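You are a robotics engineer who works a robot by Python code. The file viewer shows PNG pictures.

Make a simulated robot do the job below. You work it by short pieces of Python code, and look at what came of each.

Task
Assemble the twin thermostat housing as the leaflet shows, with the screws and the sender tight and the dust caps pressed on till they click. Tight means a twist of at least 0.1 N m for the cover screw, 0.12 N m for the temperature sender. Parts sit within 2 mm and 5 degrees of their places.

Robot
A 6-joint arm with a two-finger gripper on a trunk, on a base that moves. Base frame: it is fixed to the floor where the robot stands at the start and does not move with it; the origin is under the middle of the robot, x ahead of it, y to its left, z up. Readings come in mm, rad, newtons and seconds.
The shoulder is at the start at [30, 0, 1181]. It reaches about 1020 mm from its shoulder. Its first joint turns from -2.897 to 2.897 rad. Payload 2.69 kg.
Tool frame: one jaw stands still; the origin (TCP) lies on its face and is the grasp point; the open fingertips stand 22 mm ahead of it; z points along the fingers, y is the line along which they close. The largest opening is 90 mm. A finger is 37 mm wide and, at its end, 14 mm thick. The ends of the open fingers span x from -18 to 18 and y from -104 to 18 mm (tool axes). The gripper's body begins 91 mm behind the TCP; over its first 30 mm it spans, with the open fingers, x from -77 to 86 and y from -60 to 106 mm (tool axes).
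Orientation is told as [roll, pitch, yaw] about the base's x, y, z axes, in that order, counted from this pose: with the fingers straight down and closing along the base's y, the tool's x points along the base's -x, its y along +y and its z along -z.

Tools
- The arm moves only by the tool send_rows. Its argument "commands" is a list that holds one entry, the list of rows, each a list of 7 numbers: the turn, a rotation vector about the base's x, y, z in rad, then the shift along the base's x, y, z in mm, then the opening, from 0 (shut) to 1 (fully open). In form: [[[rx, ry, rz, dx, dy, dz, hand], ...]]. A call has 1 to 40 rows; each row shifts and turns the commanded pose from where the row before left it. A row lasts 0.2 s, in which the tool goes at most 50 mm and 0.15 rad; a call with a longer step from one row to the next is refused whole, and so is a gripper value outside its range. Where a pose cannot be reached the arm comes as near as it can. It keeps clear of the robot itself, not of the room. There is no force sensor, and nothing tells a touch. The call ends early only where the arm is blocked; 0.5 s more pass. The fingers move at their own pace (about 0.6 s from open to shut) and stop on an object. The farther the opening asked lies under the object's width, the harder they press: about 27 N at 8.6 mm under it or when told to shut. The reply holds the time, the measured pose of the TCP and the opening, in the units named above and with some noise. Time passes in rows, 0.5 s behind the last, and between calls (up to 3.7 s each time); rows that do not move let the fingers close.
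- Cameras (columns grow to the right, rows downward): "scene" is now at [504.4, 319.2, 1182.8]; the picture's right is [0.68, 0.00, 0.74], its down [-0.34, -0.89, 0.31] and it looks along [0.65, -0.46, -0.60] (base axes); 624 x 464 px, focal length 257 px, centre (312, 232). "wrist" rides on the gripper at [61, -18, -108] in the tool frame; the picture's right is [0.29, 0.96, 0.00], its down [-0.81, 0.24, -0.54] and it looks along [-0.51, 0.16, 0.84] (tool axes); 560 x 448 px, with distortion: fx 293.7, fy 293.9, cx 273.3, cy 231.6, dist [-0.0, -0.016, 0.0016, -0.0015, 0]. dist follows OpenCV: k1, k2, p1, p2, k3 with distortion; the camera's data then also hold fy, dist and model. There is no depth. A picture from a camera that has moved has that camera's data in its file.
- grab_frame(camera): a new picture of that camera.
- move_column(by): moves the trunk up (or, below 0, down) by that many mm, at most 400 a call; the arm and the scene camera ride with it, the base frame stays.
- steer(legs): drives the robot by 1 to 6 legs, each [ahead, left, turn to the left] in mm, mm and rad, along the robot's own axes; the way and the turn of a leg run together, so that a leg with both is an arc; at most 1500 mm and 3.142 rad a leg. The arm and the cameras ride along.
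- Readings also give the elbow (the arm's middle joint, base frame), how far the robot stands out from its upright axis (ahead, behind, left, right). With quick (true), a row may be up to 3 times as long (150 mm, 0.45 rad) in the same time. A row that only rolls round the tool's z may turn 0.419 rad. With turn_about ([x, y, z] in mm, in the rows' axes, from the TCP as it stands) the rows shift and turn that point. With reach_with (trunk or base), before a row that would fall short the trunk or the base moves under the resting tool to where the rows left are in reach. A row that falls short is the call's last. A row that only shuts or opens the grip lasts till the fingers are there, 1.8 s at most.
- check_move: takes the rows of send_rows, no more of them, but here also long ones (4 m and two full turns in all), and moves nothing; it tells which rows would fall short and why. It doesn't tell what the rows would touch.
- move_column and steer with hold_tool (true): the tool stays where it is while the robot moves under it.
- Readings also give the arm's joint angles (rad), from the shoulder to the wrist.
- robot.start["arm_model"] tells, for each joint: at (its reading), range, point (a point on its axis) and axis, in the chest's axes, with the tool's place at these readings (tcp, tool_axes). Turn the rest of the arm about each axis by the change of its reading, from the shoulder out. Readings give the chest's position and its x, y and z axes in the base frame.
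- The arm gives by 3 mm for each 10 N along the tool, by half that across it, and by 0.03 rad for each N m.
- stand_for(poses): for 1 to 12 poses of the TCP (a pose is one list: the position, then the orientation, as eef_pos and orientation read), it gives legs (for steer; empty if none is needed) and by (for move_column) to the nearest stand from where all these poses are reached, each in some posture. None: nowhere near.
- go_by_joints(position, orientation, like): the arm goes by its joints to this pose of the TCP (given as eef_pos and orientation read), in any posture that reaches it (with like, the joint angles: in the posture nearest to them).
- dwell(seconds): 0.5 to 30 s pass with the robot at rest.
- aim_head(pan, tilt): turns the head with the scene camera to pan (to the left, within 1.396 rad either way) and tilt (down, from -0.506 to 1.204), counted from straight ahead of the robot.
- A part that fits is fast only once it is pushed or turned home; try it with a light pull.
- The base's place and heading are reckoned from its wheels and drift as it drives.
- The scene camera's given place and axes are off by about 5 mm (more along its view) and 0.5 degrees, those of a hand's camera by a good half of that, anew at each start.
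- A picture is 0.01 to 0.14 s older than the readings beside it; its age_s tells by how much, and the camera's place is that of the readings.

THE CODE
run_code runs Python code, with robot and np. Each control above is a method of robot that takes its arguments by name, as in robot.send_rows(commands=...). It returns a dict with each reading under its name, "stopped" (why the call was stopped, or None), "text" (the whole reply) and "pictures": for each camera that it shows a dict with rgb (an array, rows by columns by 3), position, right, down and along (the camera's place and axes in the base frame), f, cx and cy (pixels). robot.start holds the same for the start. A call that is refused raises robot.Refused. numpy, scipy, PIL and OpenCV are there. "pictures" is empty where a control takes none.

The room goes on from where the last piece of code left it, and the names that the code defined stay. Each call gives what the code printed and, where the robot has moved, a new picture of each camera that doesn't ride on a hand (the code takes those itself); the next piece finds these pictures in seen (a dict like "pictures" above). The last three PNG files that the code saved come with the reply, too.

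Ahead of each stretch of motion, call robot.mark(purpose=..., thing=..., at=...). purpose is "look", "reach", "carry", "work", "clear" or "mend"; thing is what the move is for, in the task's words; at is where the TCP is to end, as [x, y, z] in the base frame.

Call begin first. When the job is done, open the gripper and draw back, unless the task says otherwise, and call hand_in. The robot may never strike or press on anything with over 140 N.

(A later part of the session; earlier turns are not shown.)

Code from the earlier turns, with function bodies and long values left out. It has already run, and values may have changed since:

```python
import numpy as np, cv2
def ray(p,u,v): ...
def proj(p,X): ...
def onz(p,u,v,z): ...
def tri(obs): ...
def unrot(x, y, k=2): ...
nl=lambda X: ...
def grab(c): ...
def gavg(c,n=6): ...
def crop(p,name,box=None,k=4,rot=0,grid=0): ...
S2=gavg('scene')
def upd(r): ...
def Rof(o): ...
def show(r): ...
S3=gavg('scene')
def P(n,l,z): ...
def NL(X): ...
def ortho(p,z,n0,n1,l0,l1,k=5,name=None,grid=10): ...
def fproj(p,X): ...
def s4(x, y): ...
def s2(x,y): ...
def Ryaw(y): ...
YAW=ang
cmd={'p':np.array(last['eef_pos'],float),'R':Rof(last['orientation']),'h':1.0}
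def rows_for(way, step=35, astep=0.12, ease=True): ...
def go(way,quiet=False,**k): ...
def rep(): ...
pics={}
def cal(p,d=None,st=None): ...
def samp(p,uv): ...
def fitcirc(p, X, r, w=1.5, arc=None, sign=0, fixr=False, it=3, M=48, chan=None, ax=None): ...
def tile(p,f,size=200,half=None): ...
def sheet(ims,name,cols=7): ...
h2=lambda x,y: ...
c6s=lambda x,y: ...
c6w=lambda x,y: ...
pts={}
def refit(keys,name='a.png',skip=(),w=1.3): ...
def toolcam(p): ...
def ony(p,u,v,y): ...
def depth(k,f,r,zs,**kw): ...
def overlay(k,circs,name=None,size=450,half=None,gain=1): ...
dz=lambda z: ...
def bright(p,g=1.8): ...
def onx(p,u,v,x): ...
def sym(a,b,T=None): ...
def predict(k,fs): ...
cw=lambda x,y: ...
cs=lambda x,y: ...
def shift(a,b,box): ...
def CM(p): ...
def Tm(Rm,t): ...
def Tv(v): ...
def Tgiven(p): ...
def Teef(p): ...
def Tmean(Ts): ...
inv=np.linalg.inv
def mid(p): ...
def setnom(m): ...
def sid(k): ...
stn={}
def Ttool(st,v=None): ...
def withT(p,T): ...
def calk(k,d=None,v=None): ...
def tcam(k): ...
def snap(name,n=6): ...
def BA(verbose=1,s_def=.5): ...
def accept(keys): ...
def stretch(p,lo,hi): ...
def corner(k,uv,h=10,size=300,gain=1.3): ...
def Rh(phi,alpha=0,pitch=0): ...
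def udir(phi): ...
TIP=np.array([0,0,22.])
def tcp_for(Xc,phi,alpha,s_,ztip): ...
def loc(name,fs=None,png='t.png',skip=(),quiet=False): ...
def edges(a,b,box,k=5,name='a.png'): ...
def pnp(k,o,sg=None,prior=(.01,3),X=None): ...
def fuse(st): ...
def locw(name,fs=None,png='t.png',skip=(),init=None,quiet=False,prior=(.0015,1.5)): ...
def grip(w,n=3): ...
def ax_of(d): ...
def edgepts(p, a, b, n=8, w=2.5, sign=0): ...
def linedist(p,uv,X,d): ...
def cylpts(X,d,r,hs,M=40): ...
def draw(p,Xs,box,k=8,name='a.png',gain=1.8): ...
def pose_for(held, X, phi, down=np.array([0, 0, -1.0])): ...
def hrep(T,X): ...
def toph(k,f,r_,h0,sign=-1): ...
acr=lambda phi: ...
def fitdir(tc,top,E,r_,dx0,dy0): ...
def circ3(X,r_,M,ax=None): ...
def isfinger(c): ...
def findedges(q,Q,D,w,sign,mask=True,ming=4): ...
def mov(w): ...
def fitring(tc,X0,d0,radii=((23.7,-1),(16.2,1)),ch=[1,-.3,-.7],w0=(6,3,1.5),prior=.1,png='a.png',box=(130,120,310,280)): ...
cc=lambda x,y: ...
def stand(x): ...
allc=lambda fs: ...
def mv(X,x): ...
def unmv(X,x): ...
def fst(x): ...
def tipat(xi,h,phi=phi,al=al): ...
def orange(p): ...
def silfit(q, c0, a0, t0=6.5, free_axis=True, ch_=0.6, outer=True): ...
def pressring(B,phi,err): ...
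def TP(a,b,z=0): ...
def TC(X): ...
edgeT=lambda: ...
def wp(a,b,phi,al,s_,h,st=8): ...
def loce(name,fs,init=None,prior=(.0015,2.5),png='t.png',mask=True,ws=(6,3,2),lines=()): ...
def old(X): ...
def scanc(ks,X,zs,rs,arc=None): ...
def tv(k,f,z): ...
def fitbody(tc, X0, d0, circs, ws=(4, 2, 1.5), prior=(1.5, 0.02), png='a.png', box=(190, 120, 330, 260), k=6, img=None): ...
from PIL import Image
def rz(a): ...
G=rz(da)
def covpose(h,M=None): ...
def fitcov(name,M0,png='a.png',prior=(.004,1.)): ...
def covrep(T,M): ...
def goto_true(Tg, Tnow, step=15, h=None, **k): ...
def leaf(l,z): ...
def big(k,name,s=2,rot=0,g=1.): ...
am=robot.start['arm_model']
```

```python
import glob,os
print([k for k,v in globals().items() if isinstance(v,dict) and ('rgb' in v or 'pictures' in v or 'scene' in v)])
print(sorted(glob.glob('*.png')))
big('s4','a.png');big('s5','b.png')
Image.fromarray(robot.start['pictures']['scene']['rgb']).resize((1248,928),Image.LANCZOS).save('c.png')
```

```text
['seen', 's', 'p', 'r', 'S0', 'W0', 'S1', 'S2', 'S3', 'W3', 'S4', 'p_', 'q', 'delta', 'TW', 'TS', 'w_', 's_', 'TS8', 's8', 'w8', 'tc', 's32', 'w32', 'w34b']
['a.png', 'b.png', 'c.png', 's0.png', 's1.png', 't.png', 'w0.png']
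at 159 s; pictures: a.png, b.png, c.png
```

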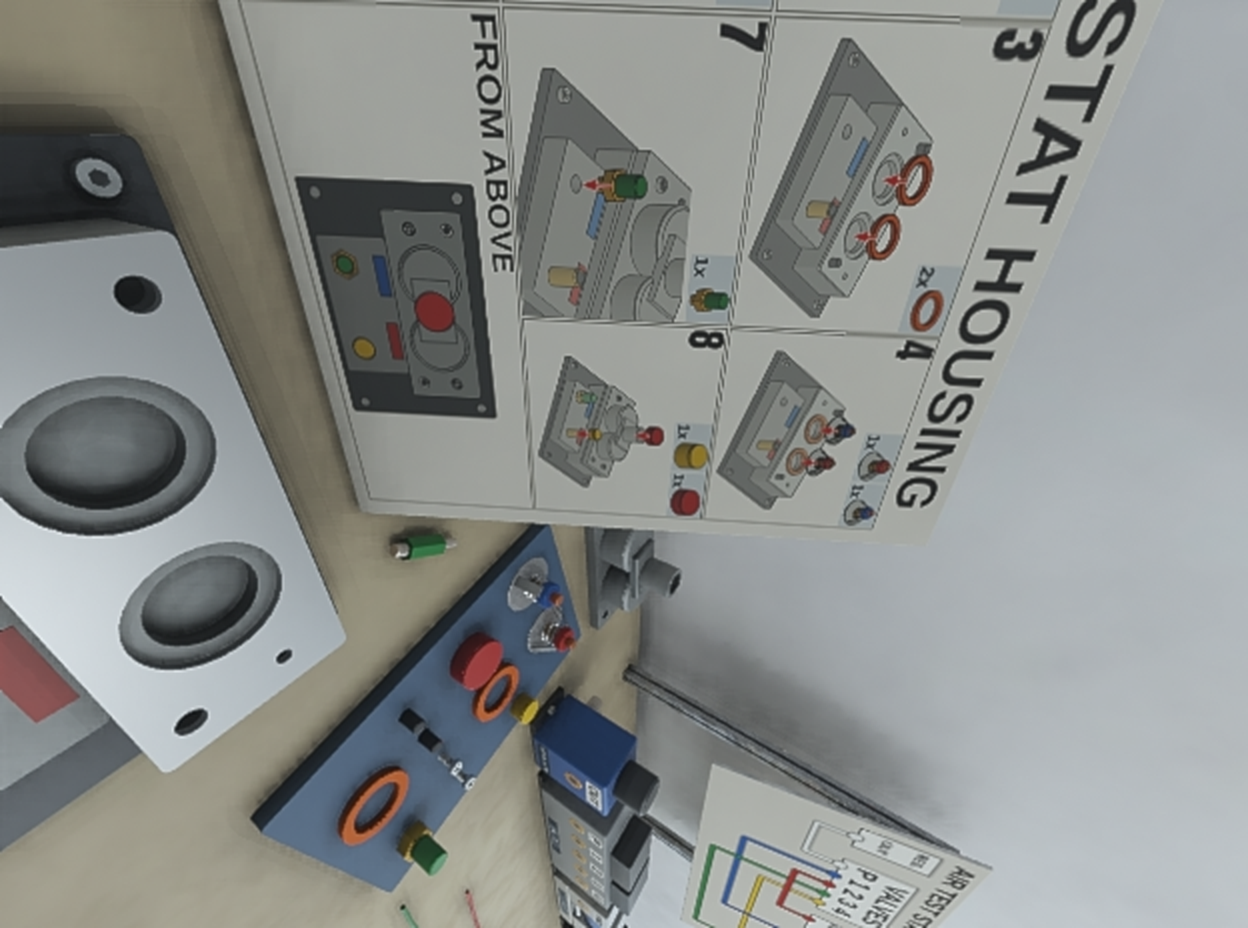

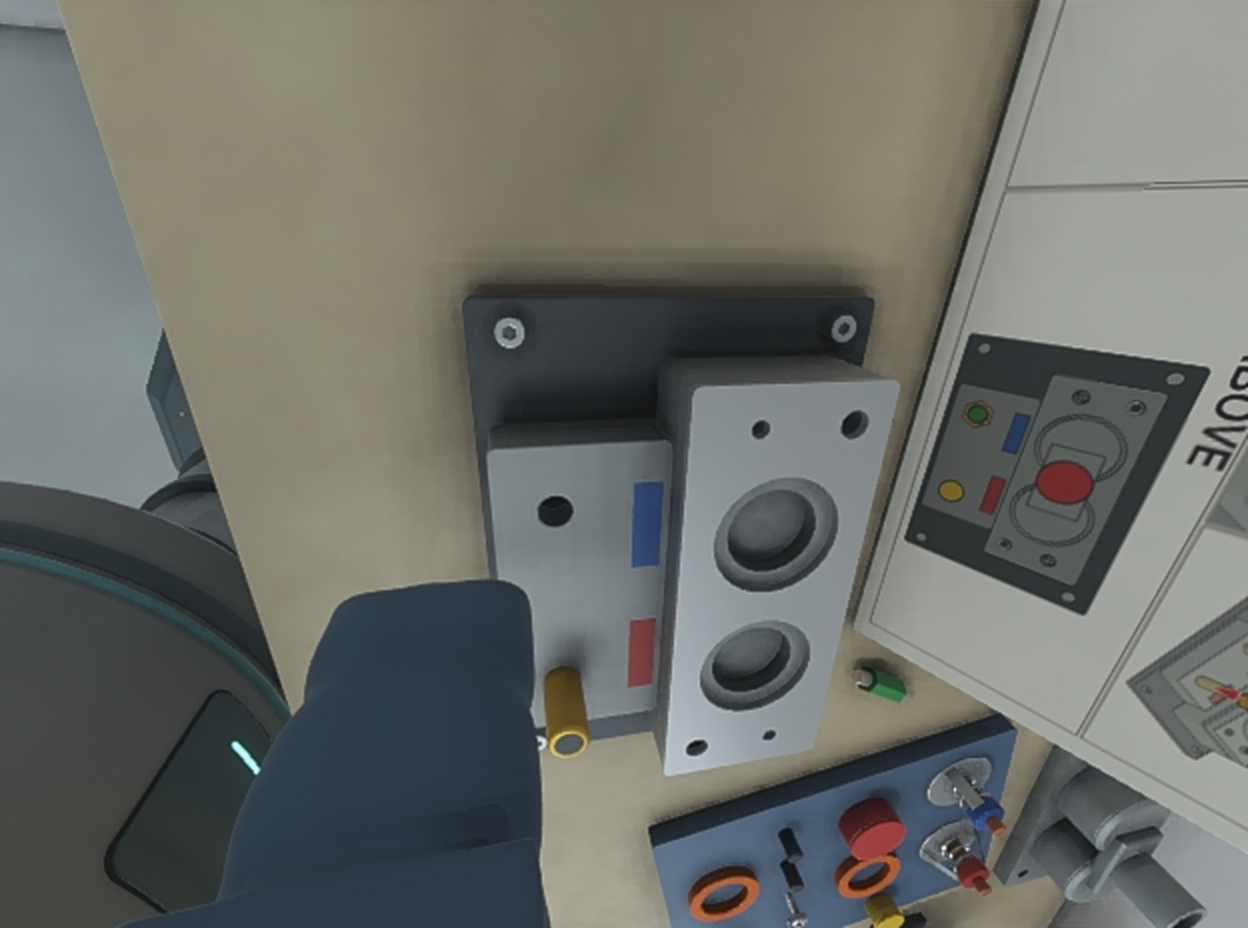

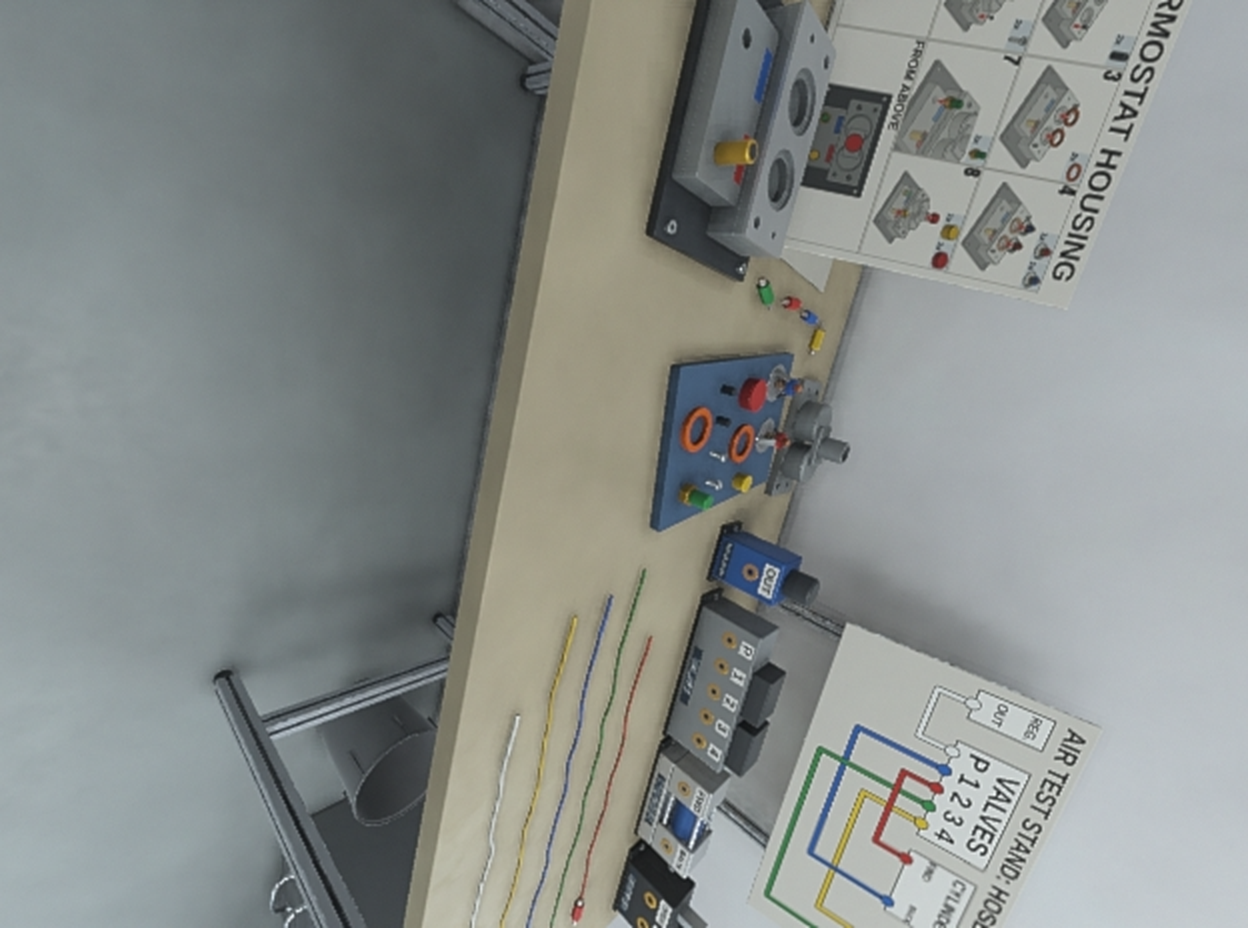

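```python
for nm,fn in (('S1','a.png'),('S2','b.png'),('S3','c.png')):
    p=globals()[nm];p=p.get('pictures',{}).get('scene',p) if 'rgb' not in p else p
    print(nm,NL(p['position']).round(),NL(p['along']).round(2))
    Image.fromarray(p['rgb'].astype(np.uint8)).resize((1248,928),Image.LANCZOS).save(fn)
```

```text
S1 [ 319.  450. 1151.] [ 0.21 -0.34 -0.92]
S2 [ 377.  510. 1204.] [ 0.85  0.28 -0.45]
S3 [ 804.  817. 1133.] [ 0.89 -0.01 -0.45]
at 159 s; pictures: a.png, b.png, c.png
```

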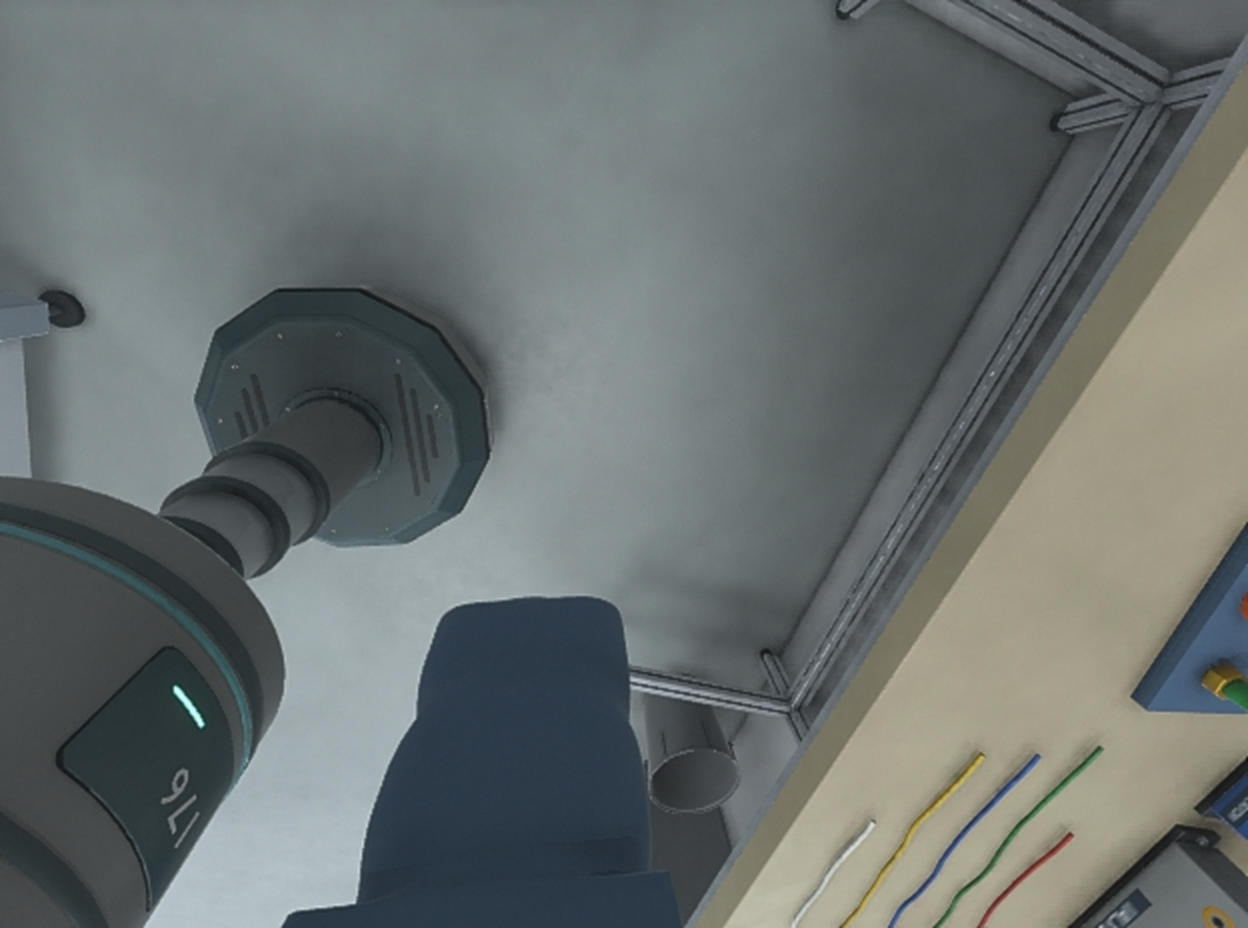

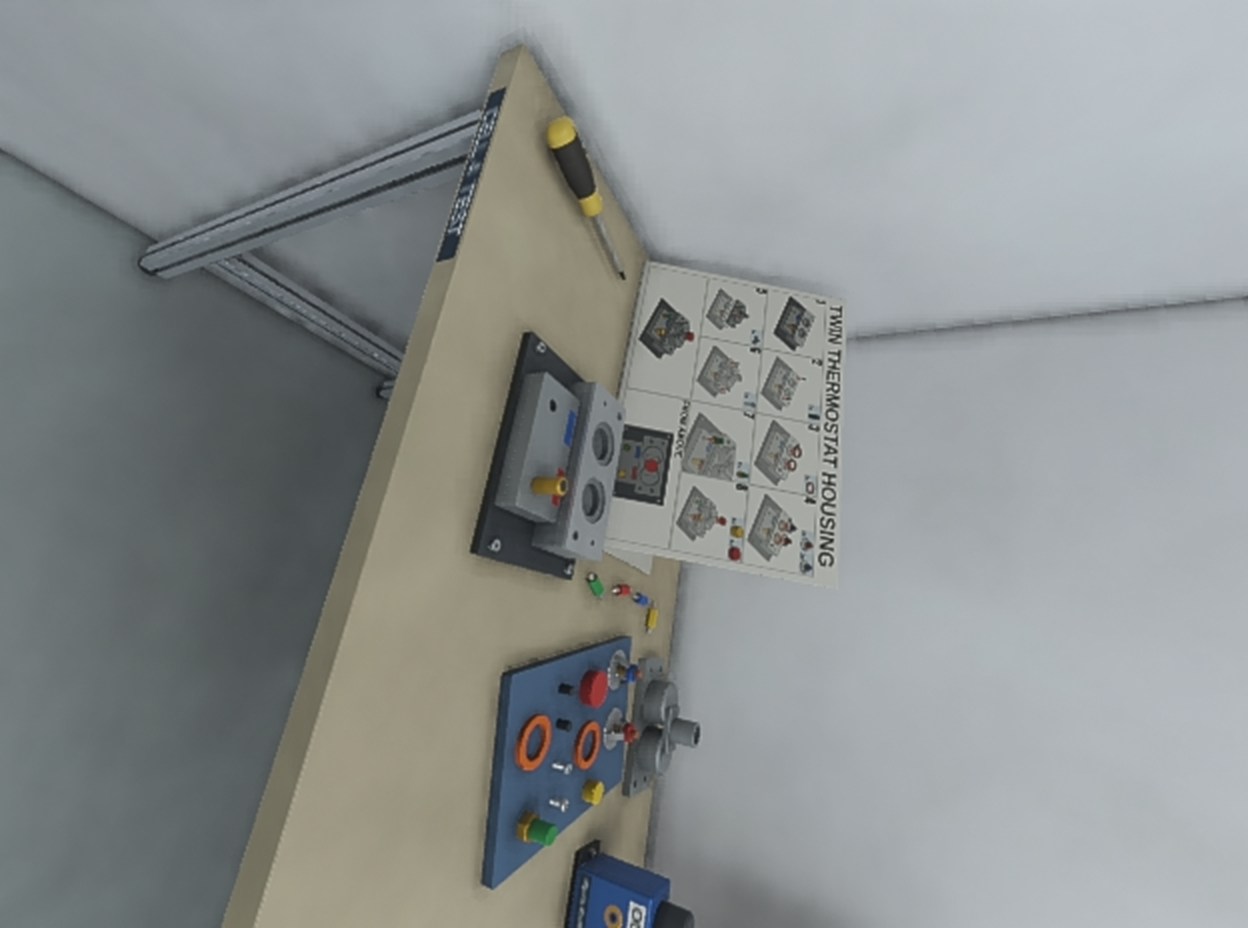

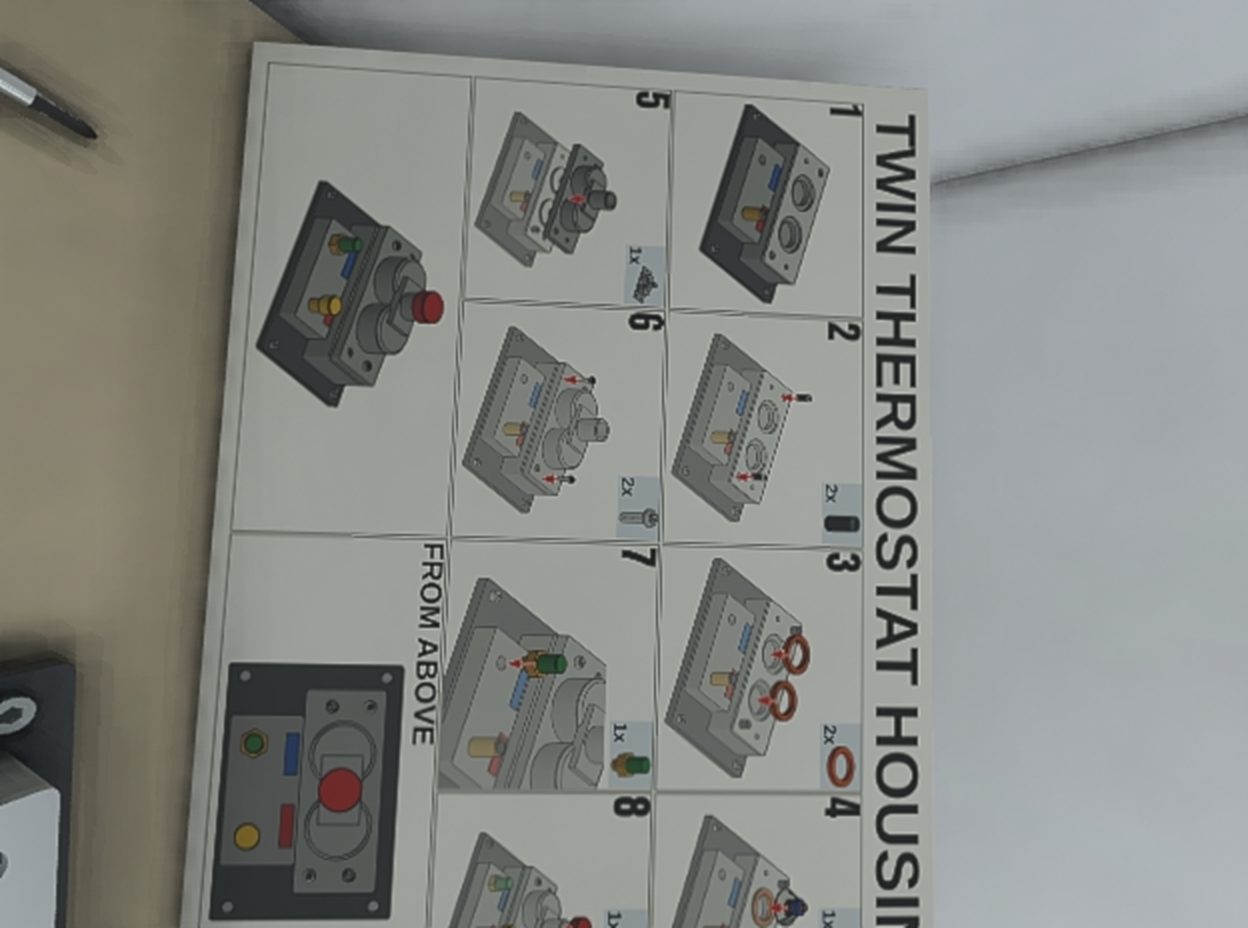

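```python
p=S2
for nm,u,v,z in (('floor1',0,75.5,0),('floor2',65,114,0),('corner',261,22.5,882.6),('benchend',305,103,882.6),('butt',279,58,900),('tip',312,140,886),('bFL',270.5,173.5,895.6),('bFR',247.5,272.5,895.6),('leafBL',324,131,883),('leafBR',303,274,883)):
    print(nm,NL(onz(p,u,v,z)).round(0))
crop(S2,'a.png',(240,10,340,150),7,grid=10)
# screwdriver tip by triangulation
def cr(k,uv,h=20,s=300):
    u,v=uv;im=Image.fromarray(pics[k]['rgb'].astype(np.uint8)).resize((s,s),Image.BICUBIC,box=(max(0,u-h),max(0,v-h),u+h,v+h));return np.array(im)
X=P(882,930,886)
for k in pics:
    if k[0]=='w' and k[1:] in stn:
        q=calk(k);uv=fproj(q,X)[0]
        if (X-q['position'])@q['along']>30 and 5<uv[0]<555 and 5<uv[1]<443: print(k,uv.round(),round(np.linalg.norm(X-q['position'])),end='; ')
```

```text
floor1 [ 480. 1044.    0.]
floor2 [ 641. 1039.    0.]
corner [ 633. 1030.  883.]
benchend [ 830. 1013.  883.]
butt [685. 991. 900.]
tip [889. 942. 886.]
bFL [740. 753. 896.]
bFR [735. 553. 896.]
leafBL [ 952. 1021.  883.]
leafBR [960. 589. 883.]
w3 [418. 326.] 407; w5 [418. 326.] 405; w24 [480. 211.] 317; w25 [489. 213.] 313; w26 [493. 218.] 310; w27 [496. 209.] 323; w63 [146. 389.] 427; w64 [148. 394.] 426; w65 [145. 401.] 421; w66 [156. 365.] 443; w71 [167. 320.] 444; w72 [160. 339.] 424; w73 [157. 346.] 420; w74 [157. 348.] 418;
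at 159 s; pictures: a.png
```

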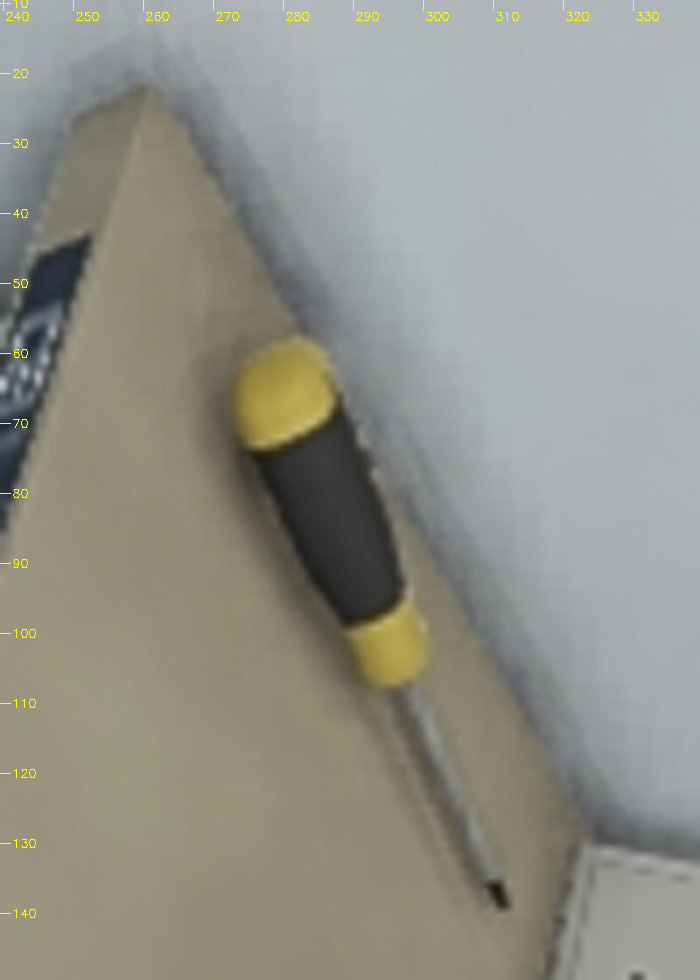

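```python
sc=[]
for k in pics:
    if k[1:] in stn:
        q=calk(k)
        for f in ('s1','s2'):
            X=pts[f]-dz(6);uv=fproj(q,X)[0];H,W=q['rgb'].shape[:2];d=X-q['position']
            if d@q['along']>30 and 25<uv[0]<W-25 and 25<uv[1]<H-25:
                s_=np.linalg.norm(fproj(q,X+dz(1))[0]-uv)
                if not isfinger(samp(q,uv[None,None]))[0,0] or True: sc.append((round(s_,2),k,f,uv))
sc.sort(key=lambda t:-t[0]);print([(a,b,c) for a,b,c,_ in sc[:24]])
ims=[]
for s_,k,f,uv in sc[:20]:
    h=24;im=Image.fromarray(pics[k]['rgb'].astype(np.uint8)).resize((280,280),Image.BICUBIC,box=(uv[0]-h,uv[1]-h,uv[0]+h,uv[1]+h));a=np.array(im);cv2.putText(a,k+f,(3,14),0,.5,(255,255,0),1);ims.append(a)
Image.fromarray(np.vstack([np.hstack(ims[i:i+5]) for i in range(0,20,5)])).save('a.png')
crop(S3,'b.png',(300,240,340,275),20)
```

```text
[(np.float64(1.59), 's7', 's2'), (np.float64(1.54), 's7', 's1'), (np.float64(1.49), 's54', 's2'), (np.float64(1.46), 's53', 's2'), (np.float64(1.38), 'w22', 's2'), (np.float64(1.38), 's22', 's2'), (np.float64(1.37), 'w11', 's1'), (np.float64(1.37), 's58', 's2'), (np.float64(1.36), 'w12', 's1'), (np.float64(1.36), 's36', 's1'), (np.float64(1.36), 's57', 's2'), (np.float64(1.36), 's58', 's1'), (np.float64(1.35), 'w11', 's2'), (np.float64(1.35), 's57', 's1'), (np.float64(1.34), 's8', 's1'), (np.float64(1.34), 'w12', 's2'), (np.float64(1.34), 'w22', 's1'), (np.float64(1.34), 'w34', 's1'), (np.float64(1.34), 'w34', 's2'), (np.float64(1.33), 'w21', 's2'), (np.float64(1.33), 'w29', 's2'), (np.float64(1.33), 'w38', 's1'), (np.float64(1.33), 's49', 's2'), (np.float64(1.32), 'w10', 's1')]
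at 159 s; pictures: a.png, b.png
```

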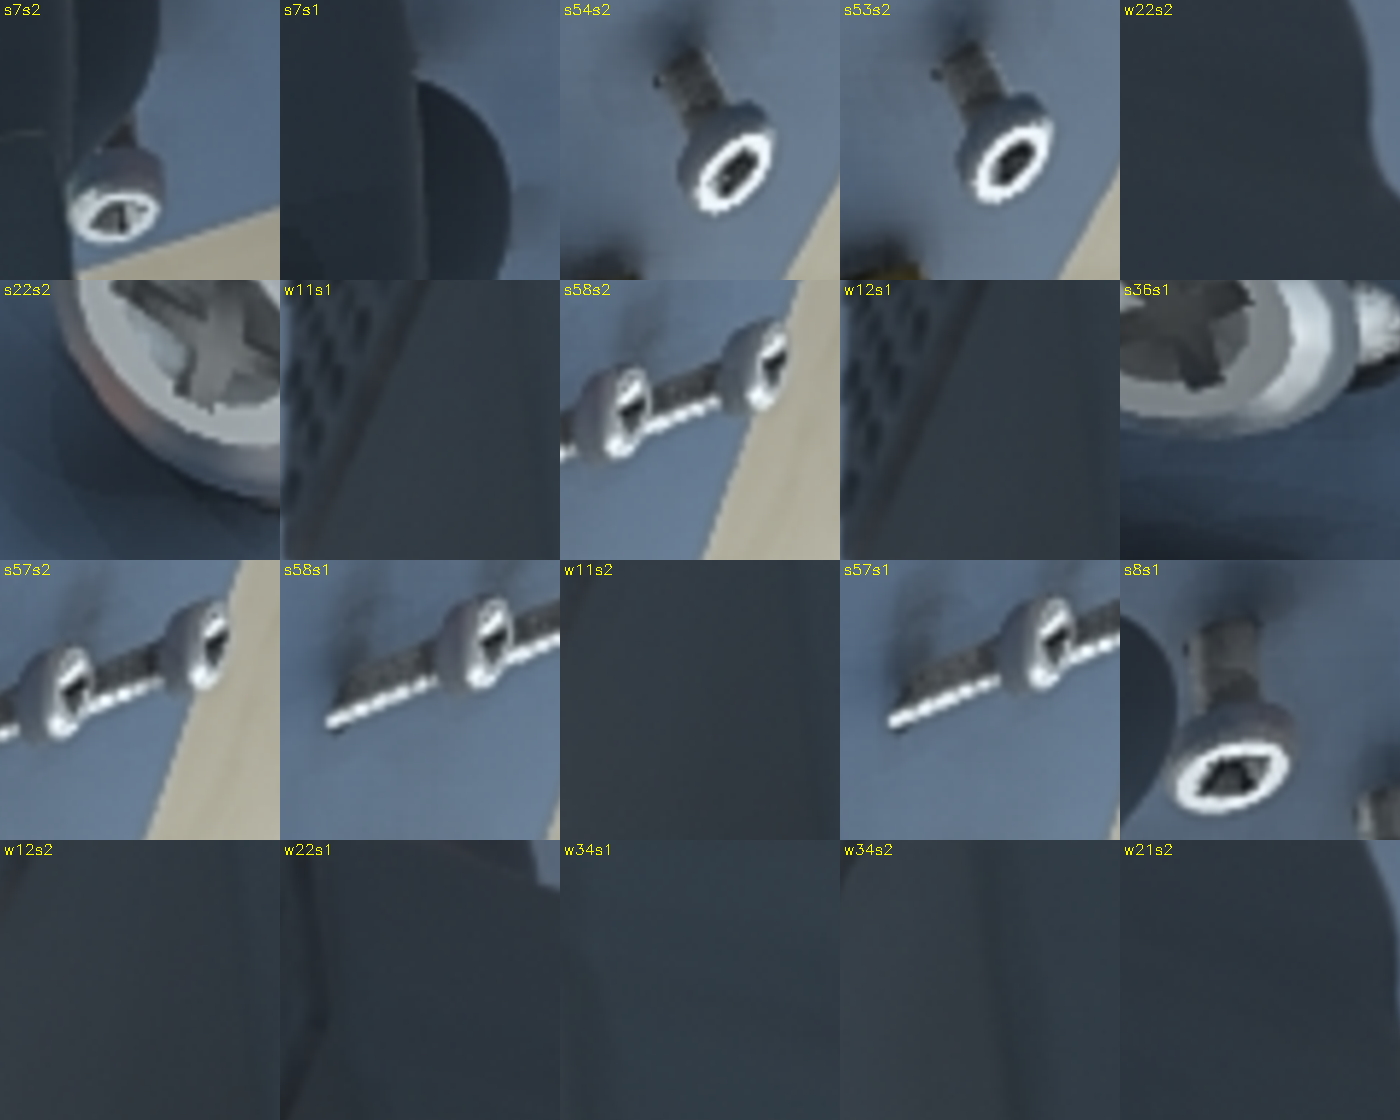

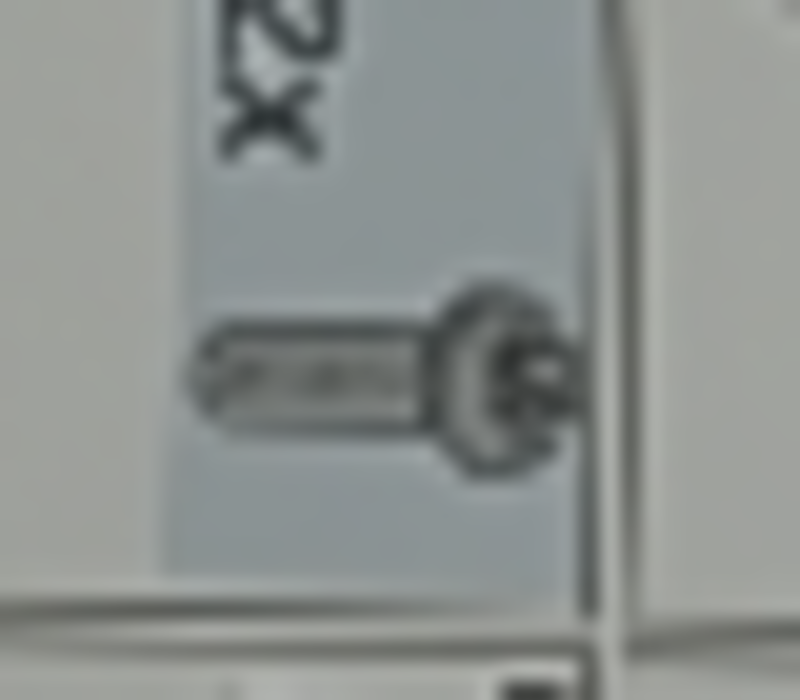

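```python
big('s22','a.png');big('s36','b.png')
for k in ('s22','s36','s21','s37'):
    q=calk(k);print(k,NL(q['position']).round(1),NL(q['along']).round(2),pics[k]['head'],NL(pics[k]['eef']).round(1))
print(tcam('s74')['position'],tcam('s74')['along'],tcam('w74')['position'])
```

```text
s22 [ 878.   330.6 1005.6] [-0.58  0.02 -0.81] [-0.548, 0.599] [890.9 391.7 914.2]
s36 [ 911.8  319.6 1004.5] [-0.49 -0.43 -0.76] [-0.548, 0.599] [866.1 368.1 919.2]
s21 [ 878.9  329.2 1009.7] [-0.58  0.02 -0.81] [-0.548, 0.599] [892.6 390.9 919.3]
s37 [ 892.8  334.8 1008. ] [-0.33 -0.49 -0.81] [-0.548, 0.599] [847.8 377.8 918.5]
[-48.75470317  54.68762261 -80.49631363] [-0.43242586 -0.5577653   0.70845307] [  60.68547669  -19.81375734 -107.75187783]
at 159 s; pictures: a.png, b.png
```

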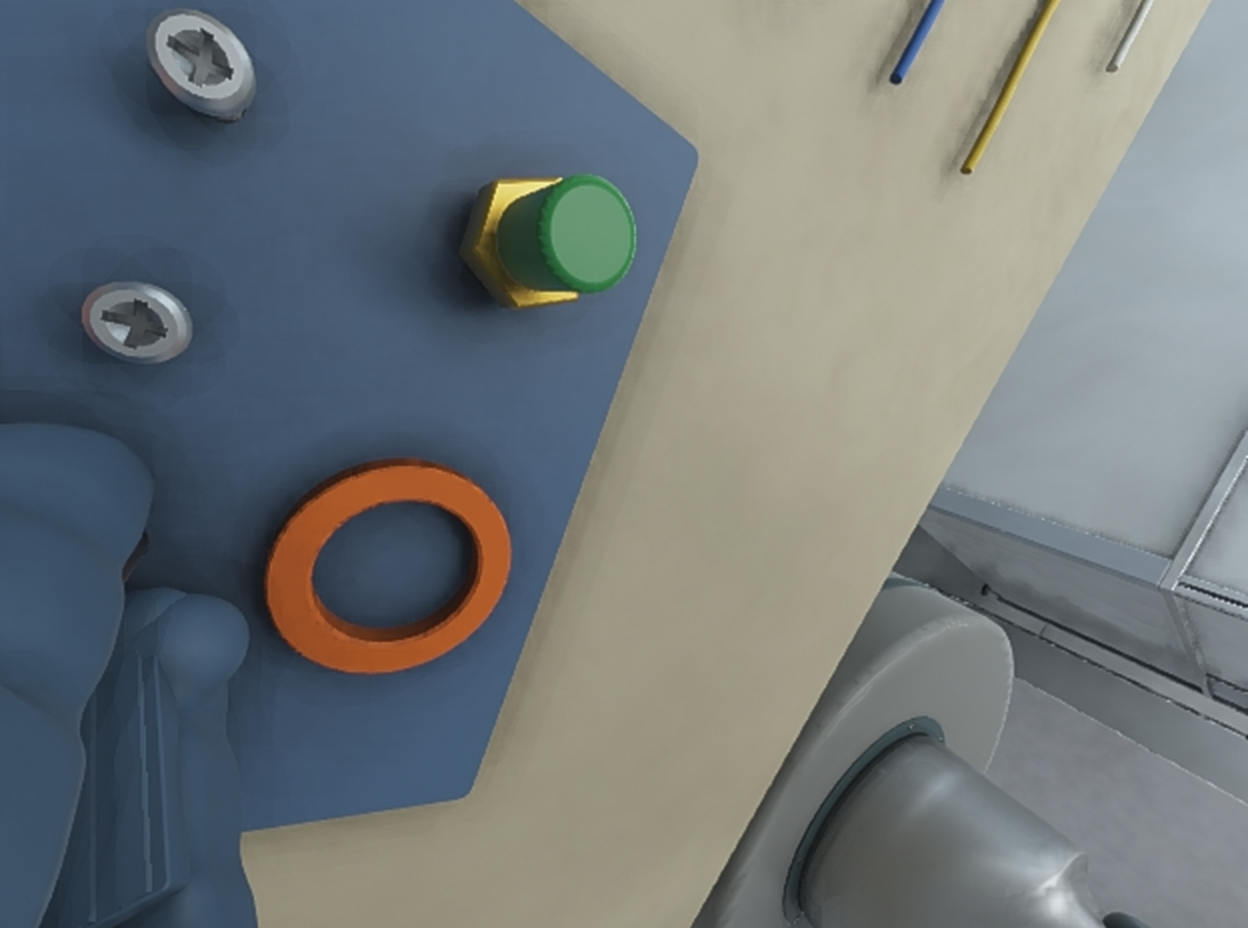

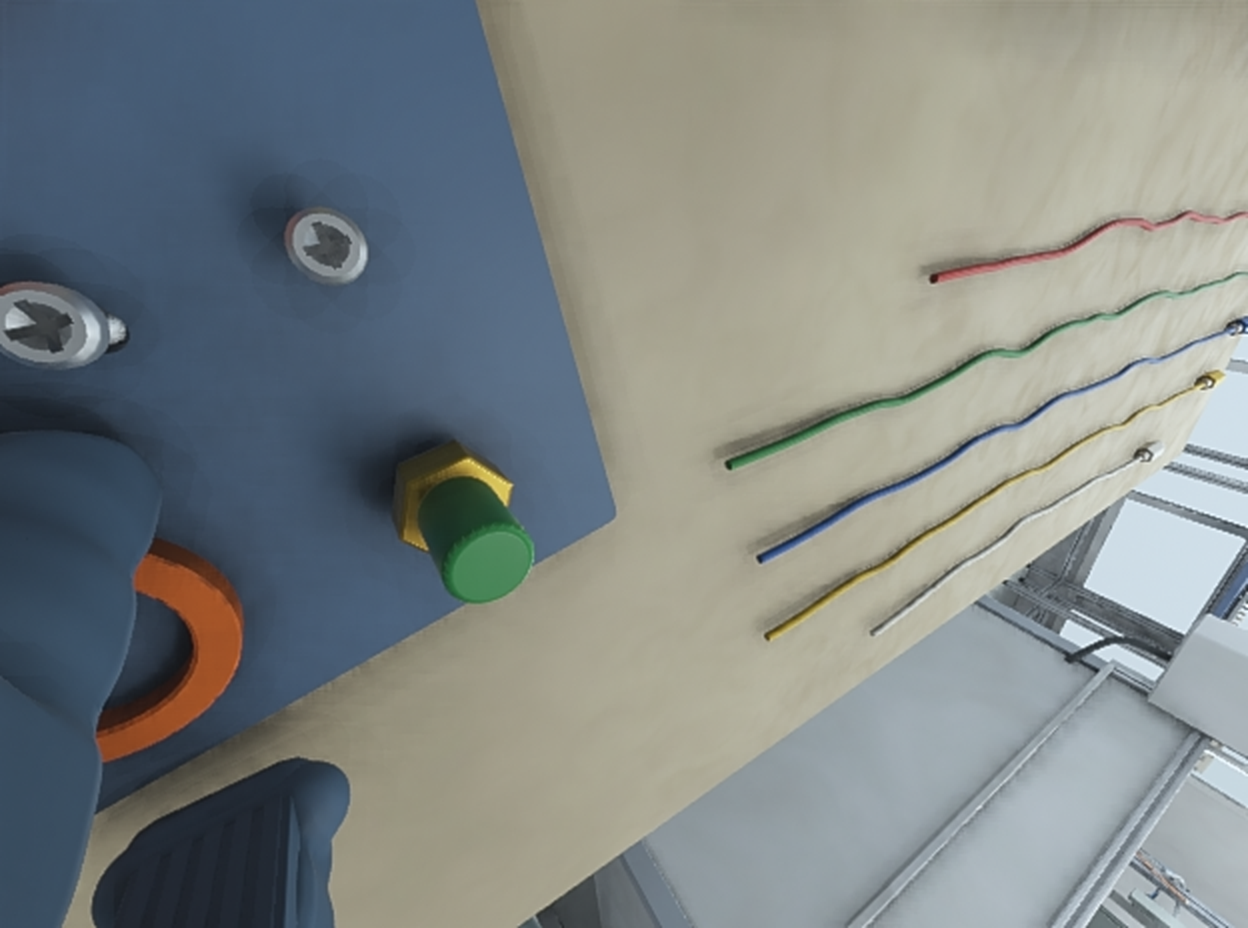

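```python
Gi=inv(G);cR=(Gi@[*pts['boreR'],1])[:3];print(NL(cR))
q=calk('w69')
for z in (920,924,928):
    for r0 in (25,28):
        F=fitcirc(q,np.r_[cR[:2],z],r0,w=2.5,arc=(180,360));print(z,r0,NL(F['X']-cR)[:2].round(2),round(F['r'],2),round(F['rms'],2),F['n'])
draw(q,[circ3(np.r_[cR[:2],922],28,60)[0],circ3(np.r_[cR[:2],892.5],28,60)[0]],(170,0,400,280),4,'a.png',1.1)
for w in (8.5,16,20,30): print(w,[x.round(1).tolist() for x in mov(w)])
print(TIP)
# finger outline in the head picture
tc=tcam('s22');a,b,c=mov(pics['s22']['w'])
def box(y,z,xs=(-23,-18.5,-13,0,13,18.5,23)): return np.array([[x,y,z] for x in xs])
draw(tc,[box(*c),box(*a),box(-1.5,22)],(0,180,200,464),4,'b.png',1.5)
tc=tcam('w22');draw(tc,[box(*c),box(*a),box(-1.5,22)],(150,110,370,340),4,'c.png',1.5)
```

```text
[1133.37242799  329.88117601  882.58124991]
920 25 [-0.3   0.43] 26.65 0.08 48
920 28 [-0.01  0.14] 29.23 0.03 48
924 25 [-0.23 -0.38] 25.92 0.07 48
924 28 [ 0.05 -0.66] 28.43 0.03 48
928 25 [-0.16 -1.18] 25.19 0.07 48
928 28 [ 0.12 -1.45] 27.62 0.03 48
8.5 [[-10.9, 7.5], [-26.0, -31.8], [-22.4, 2.8]]
16 [[-18.6, 10.3], [-30.4, -30.2], [-29.6, 4.6]]
20 [[-22.6, 11.5], [-32.7, -29.4], [-33.4, 5.4]]
30 [[-32.8, 13.6], [-38.7, -28.1], [-42.9, 6.5]]
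[ 0.  0. 22.]
at 159 s; pictures: a.png, b.png, c.png
```

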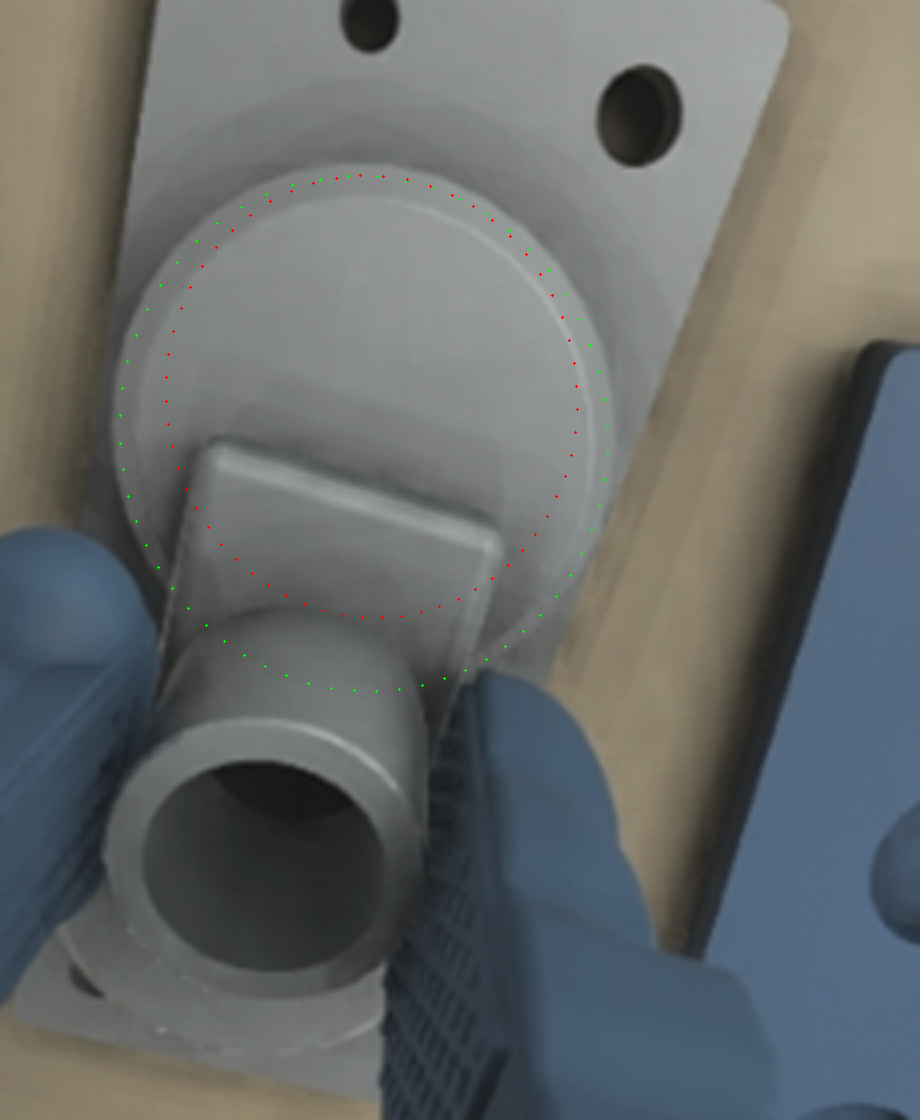

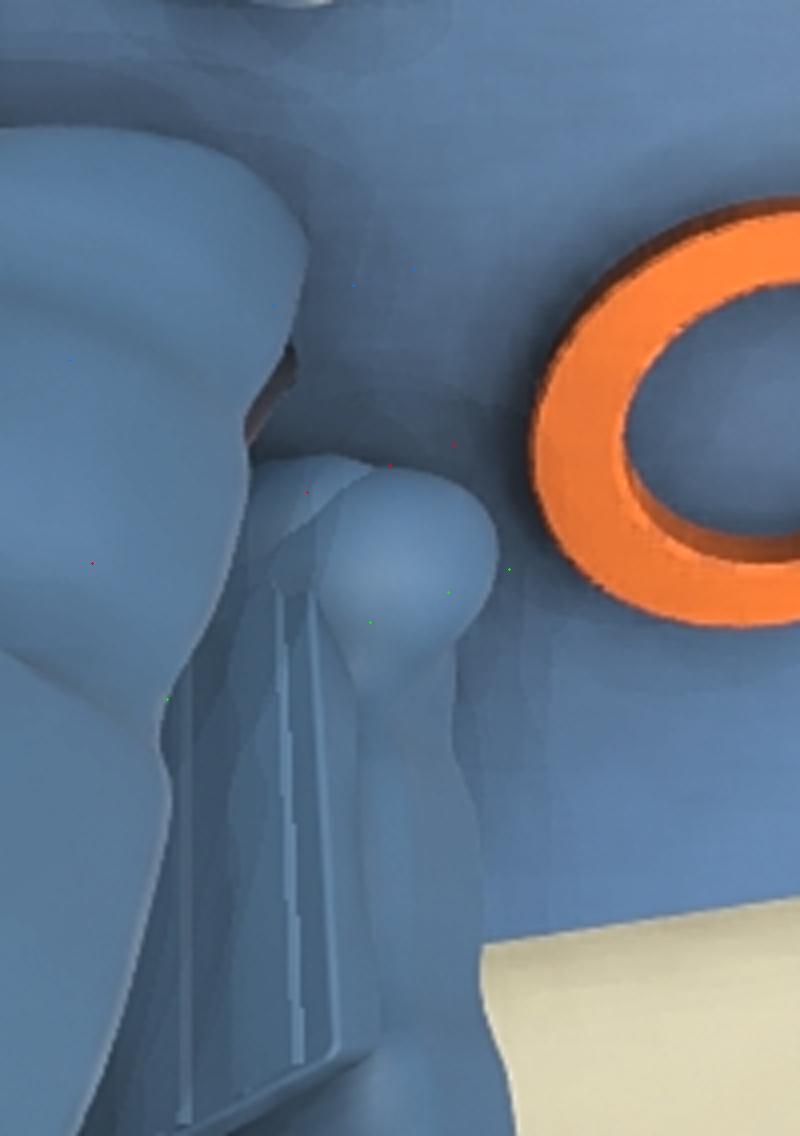

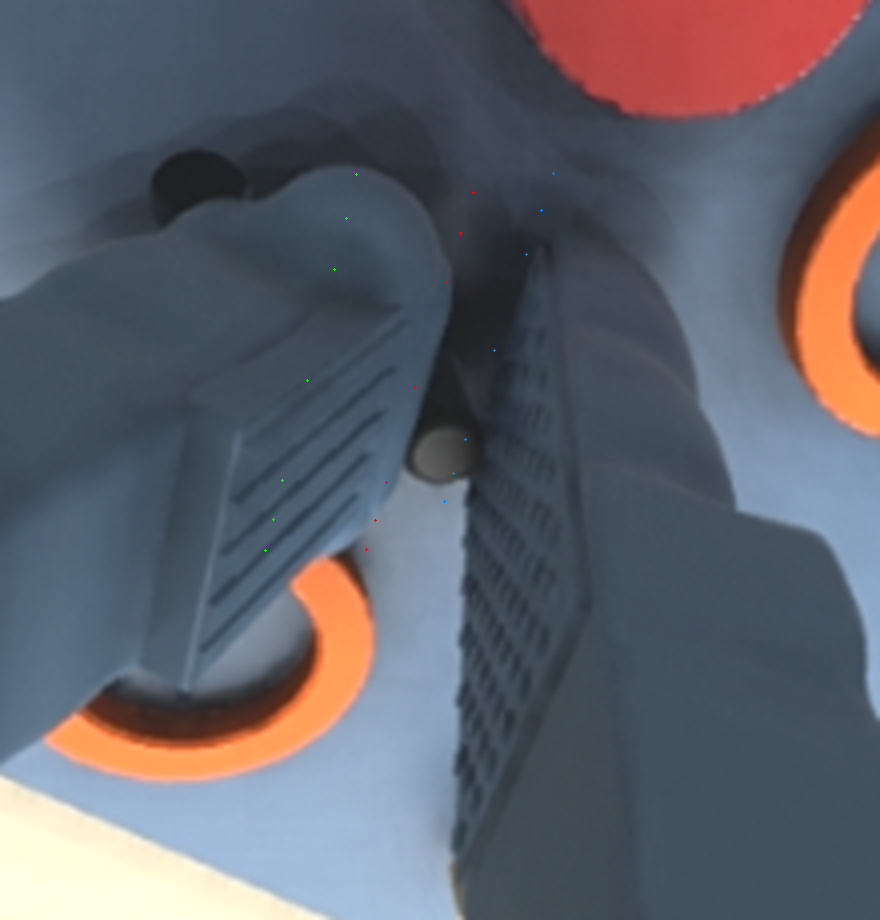

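```python
def xdir(phi): return Ryaw(YAW+np.radians(phi))@np.array([-1.,0,0])
print(NL(xdir(96)),NL(udir(96)))
robot.mark(purpose='clear',thing='cover',at=[float(x) for x in cmd['p']+dz(55)])
go([(cmd['p']+dz(7),None,None,7)],ease=False,quiet=True)
grip(40,1)
p0=cmd['p'].copy()
ALP=11.5;PH=96
s2=pts['s2']+(P(-4,0,0)-P(0,0,0))
e=P(-.5,-2.3,1.0)-P(0,0,0)
hov=tcp_for(s2+7.5*xdir(PH),PH,ALP,10.5,922)-e
print(NL(hov))
robot.mark(purpose='reach',thing='cover screw',at=[float(x) for x in hov-dz(28)])
go([(p0+dz(48),None,None,24),(P(840,520,1050),Rh(92,4),None,42),(hov+dz(35),Rh(PH,ALP),15/90,42),(hov,None,None,18)])
snap('75')
big('w75','a.png')
```

```text
[-0.10452846  0.9945219   0.        ] [0.9945219  0.10452846 0.        ]
t 160.4 nl [ 809.2  648.3 1006.3] err [ 2.3 -0.6 -0.3] rot err [-0.005   0.     -0.0011] w 39.6 q [-0.421, 0.096, 0.0, 2.124, -0.002, 0.918, -1.126] chest z 1041.6 None
[889.70037829 324.42982641 942.5583435 ]
t 164.4 nl [889.4 322.3 942.2] err [-0.3 -2.1 -0.4] rot err [ 0.0065 -0.0032  0.0043] w 14.3 q [0.304, 0.445, 0.0, 1.833, -0.087, 1.047, -1.944] chest z 1040.8 None
at 164 s; pictures: scene, a.png
```

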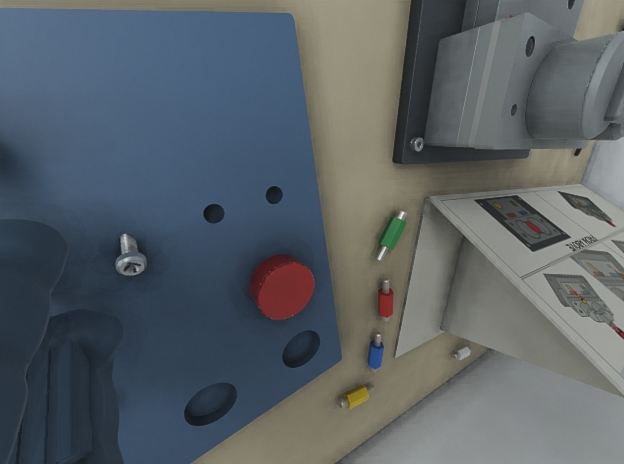

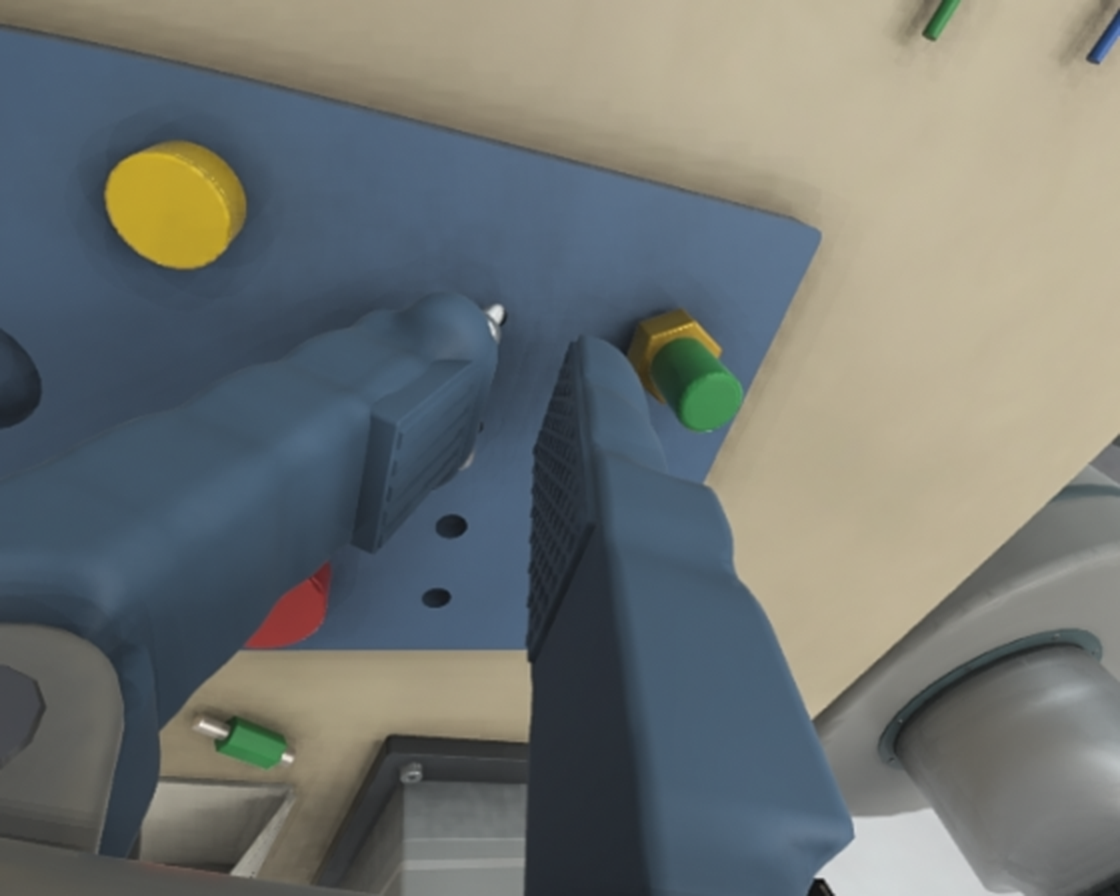

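```python
def xdir(phi): return Ryaw(YAW+np.radians(phi))@np.array([1.,0,0])
fsT={'h1','h2','yel','sndtop'}
T75=loce('75',fsT,init=np.r_[0,0,0,P(3,0,0)-P(0,0,0)],mask=False,prior=(.0015,5),ws=(8,4,2),png='a.png')
T70=loce('70',{'h1','h2','red','sndtop'},init=np.r_[0,0,0,P(3,0,0)-P(0,0,0)],mask=False,prior=(.0015,5),ws=(8,4,2),png='b.png')
q=calk('w70')
for f in ('s1','s2'):
    F=fitcirc(q,pts[f],4.8,w=2.5,sign=-1);print(f,NL(F['X']).round(2),NL(F['X']-pts[f]).round(2),round(F['r'],2),F['rms'].round(2))
q=calk('w75')
draw(q,[circ3(pts['s2'],4.6,24)[0],circ3(np.r_[pts['s2'][:2],892.6],3.2,24)[0],circ3(pts['s1'],4.6,24)[0],circ3(np.r_[pts['s1'][:2],892.6],3.2,24)[0]],(200,135,290,250),9,'c.png',1.2)
```

```text
loce 75 {'h1': 21, 'h2': 21, 'sndtop': 29, 'yel': 43} med px 0.33 inl 0.66 corr [-0.0006  0.0005  0.001 ] [ 1.34 -0.2  -1.23] 
  tcp [890.7  322.14 940.97] vs cmd [ 1.   -2.29 -1.59] [ 0.0059 -0.0027  0.0052]
loce 70 {'h1': 21, 'h2': 21, 'red': 60, 'sndtop': 30} med px 0.35 inl 0.69 corr [ 0.0005 -0.0001  0.0009] [-1.52 -0.25 -4.45] 
  tcp [1000.23  420.08 1061.65] vs cmd [110.53  95.65 119.09] [-0.0544 -0.1923 -0.1355]
s1 [893.59 349.57 910.07] [-0.76 -0.45  0.  ] 5.87 0.46
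s2 [900.5  315.78 910.08] [0.44 0.47 0.  ] 4.47 0.4
at 164 s; pictures: a.png, b.png, c.png
```

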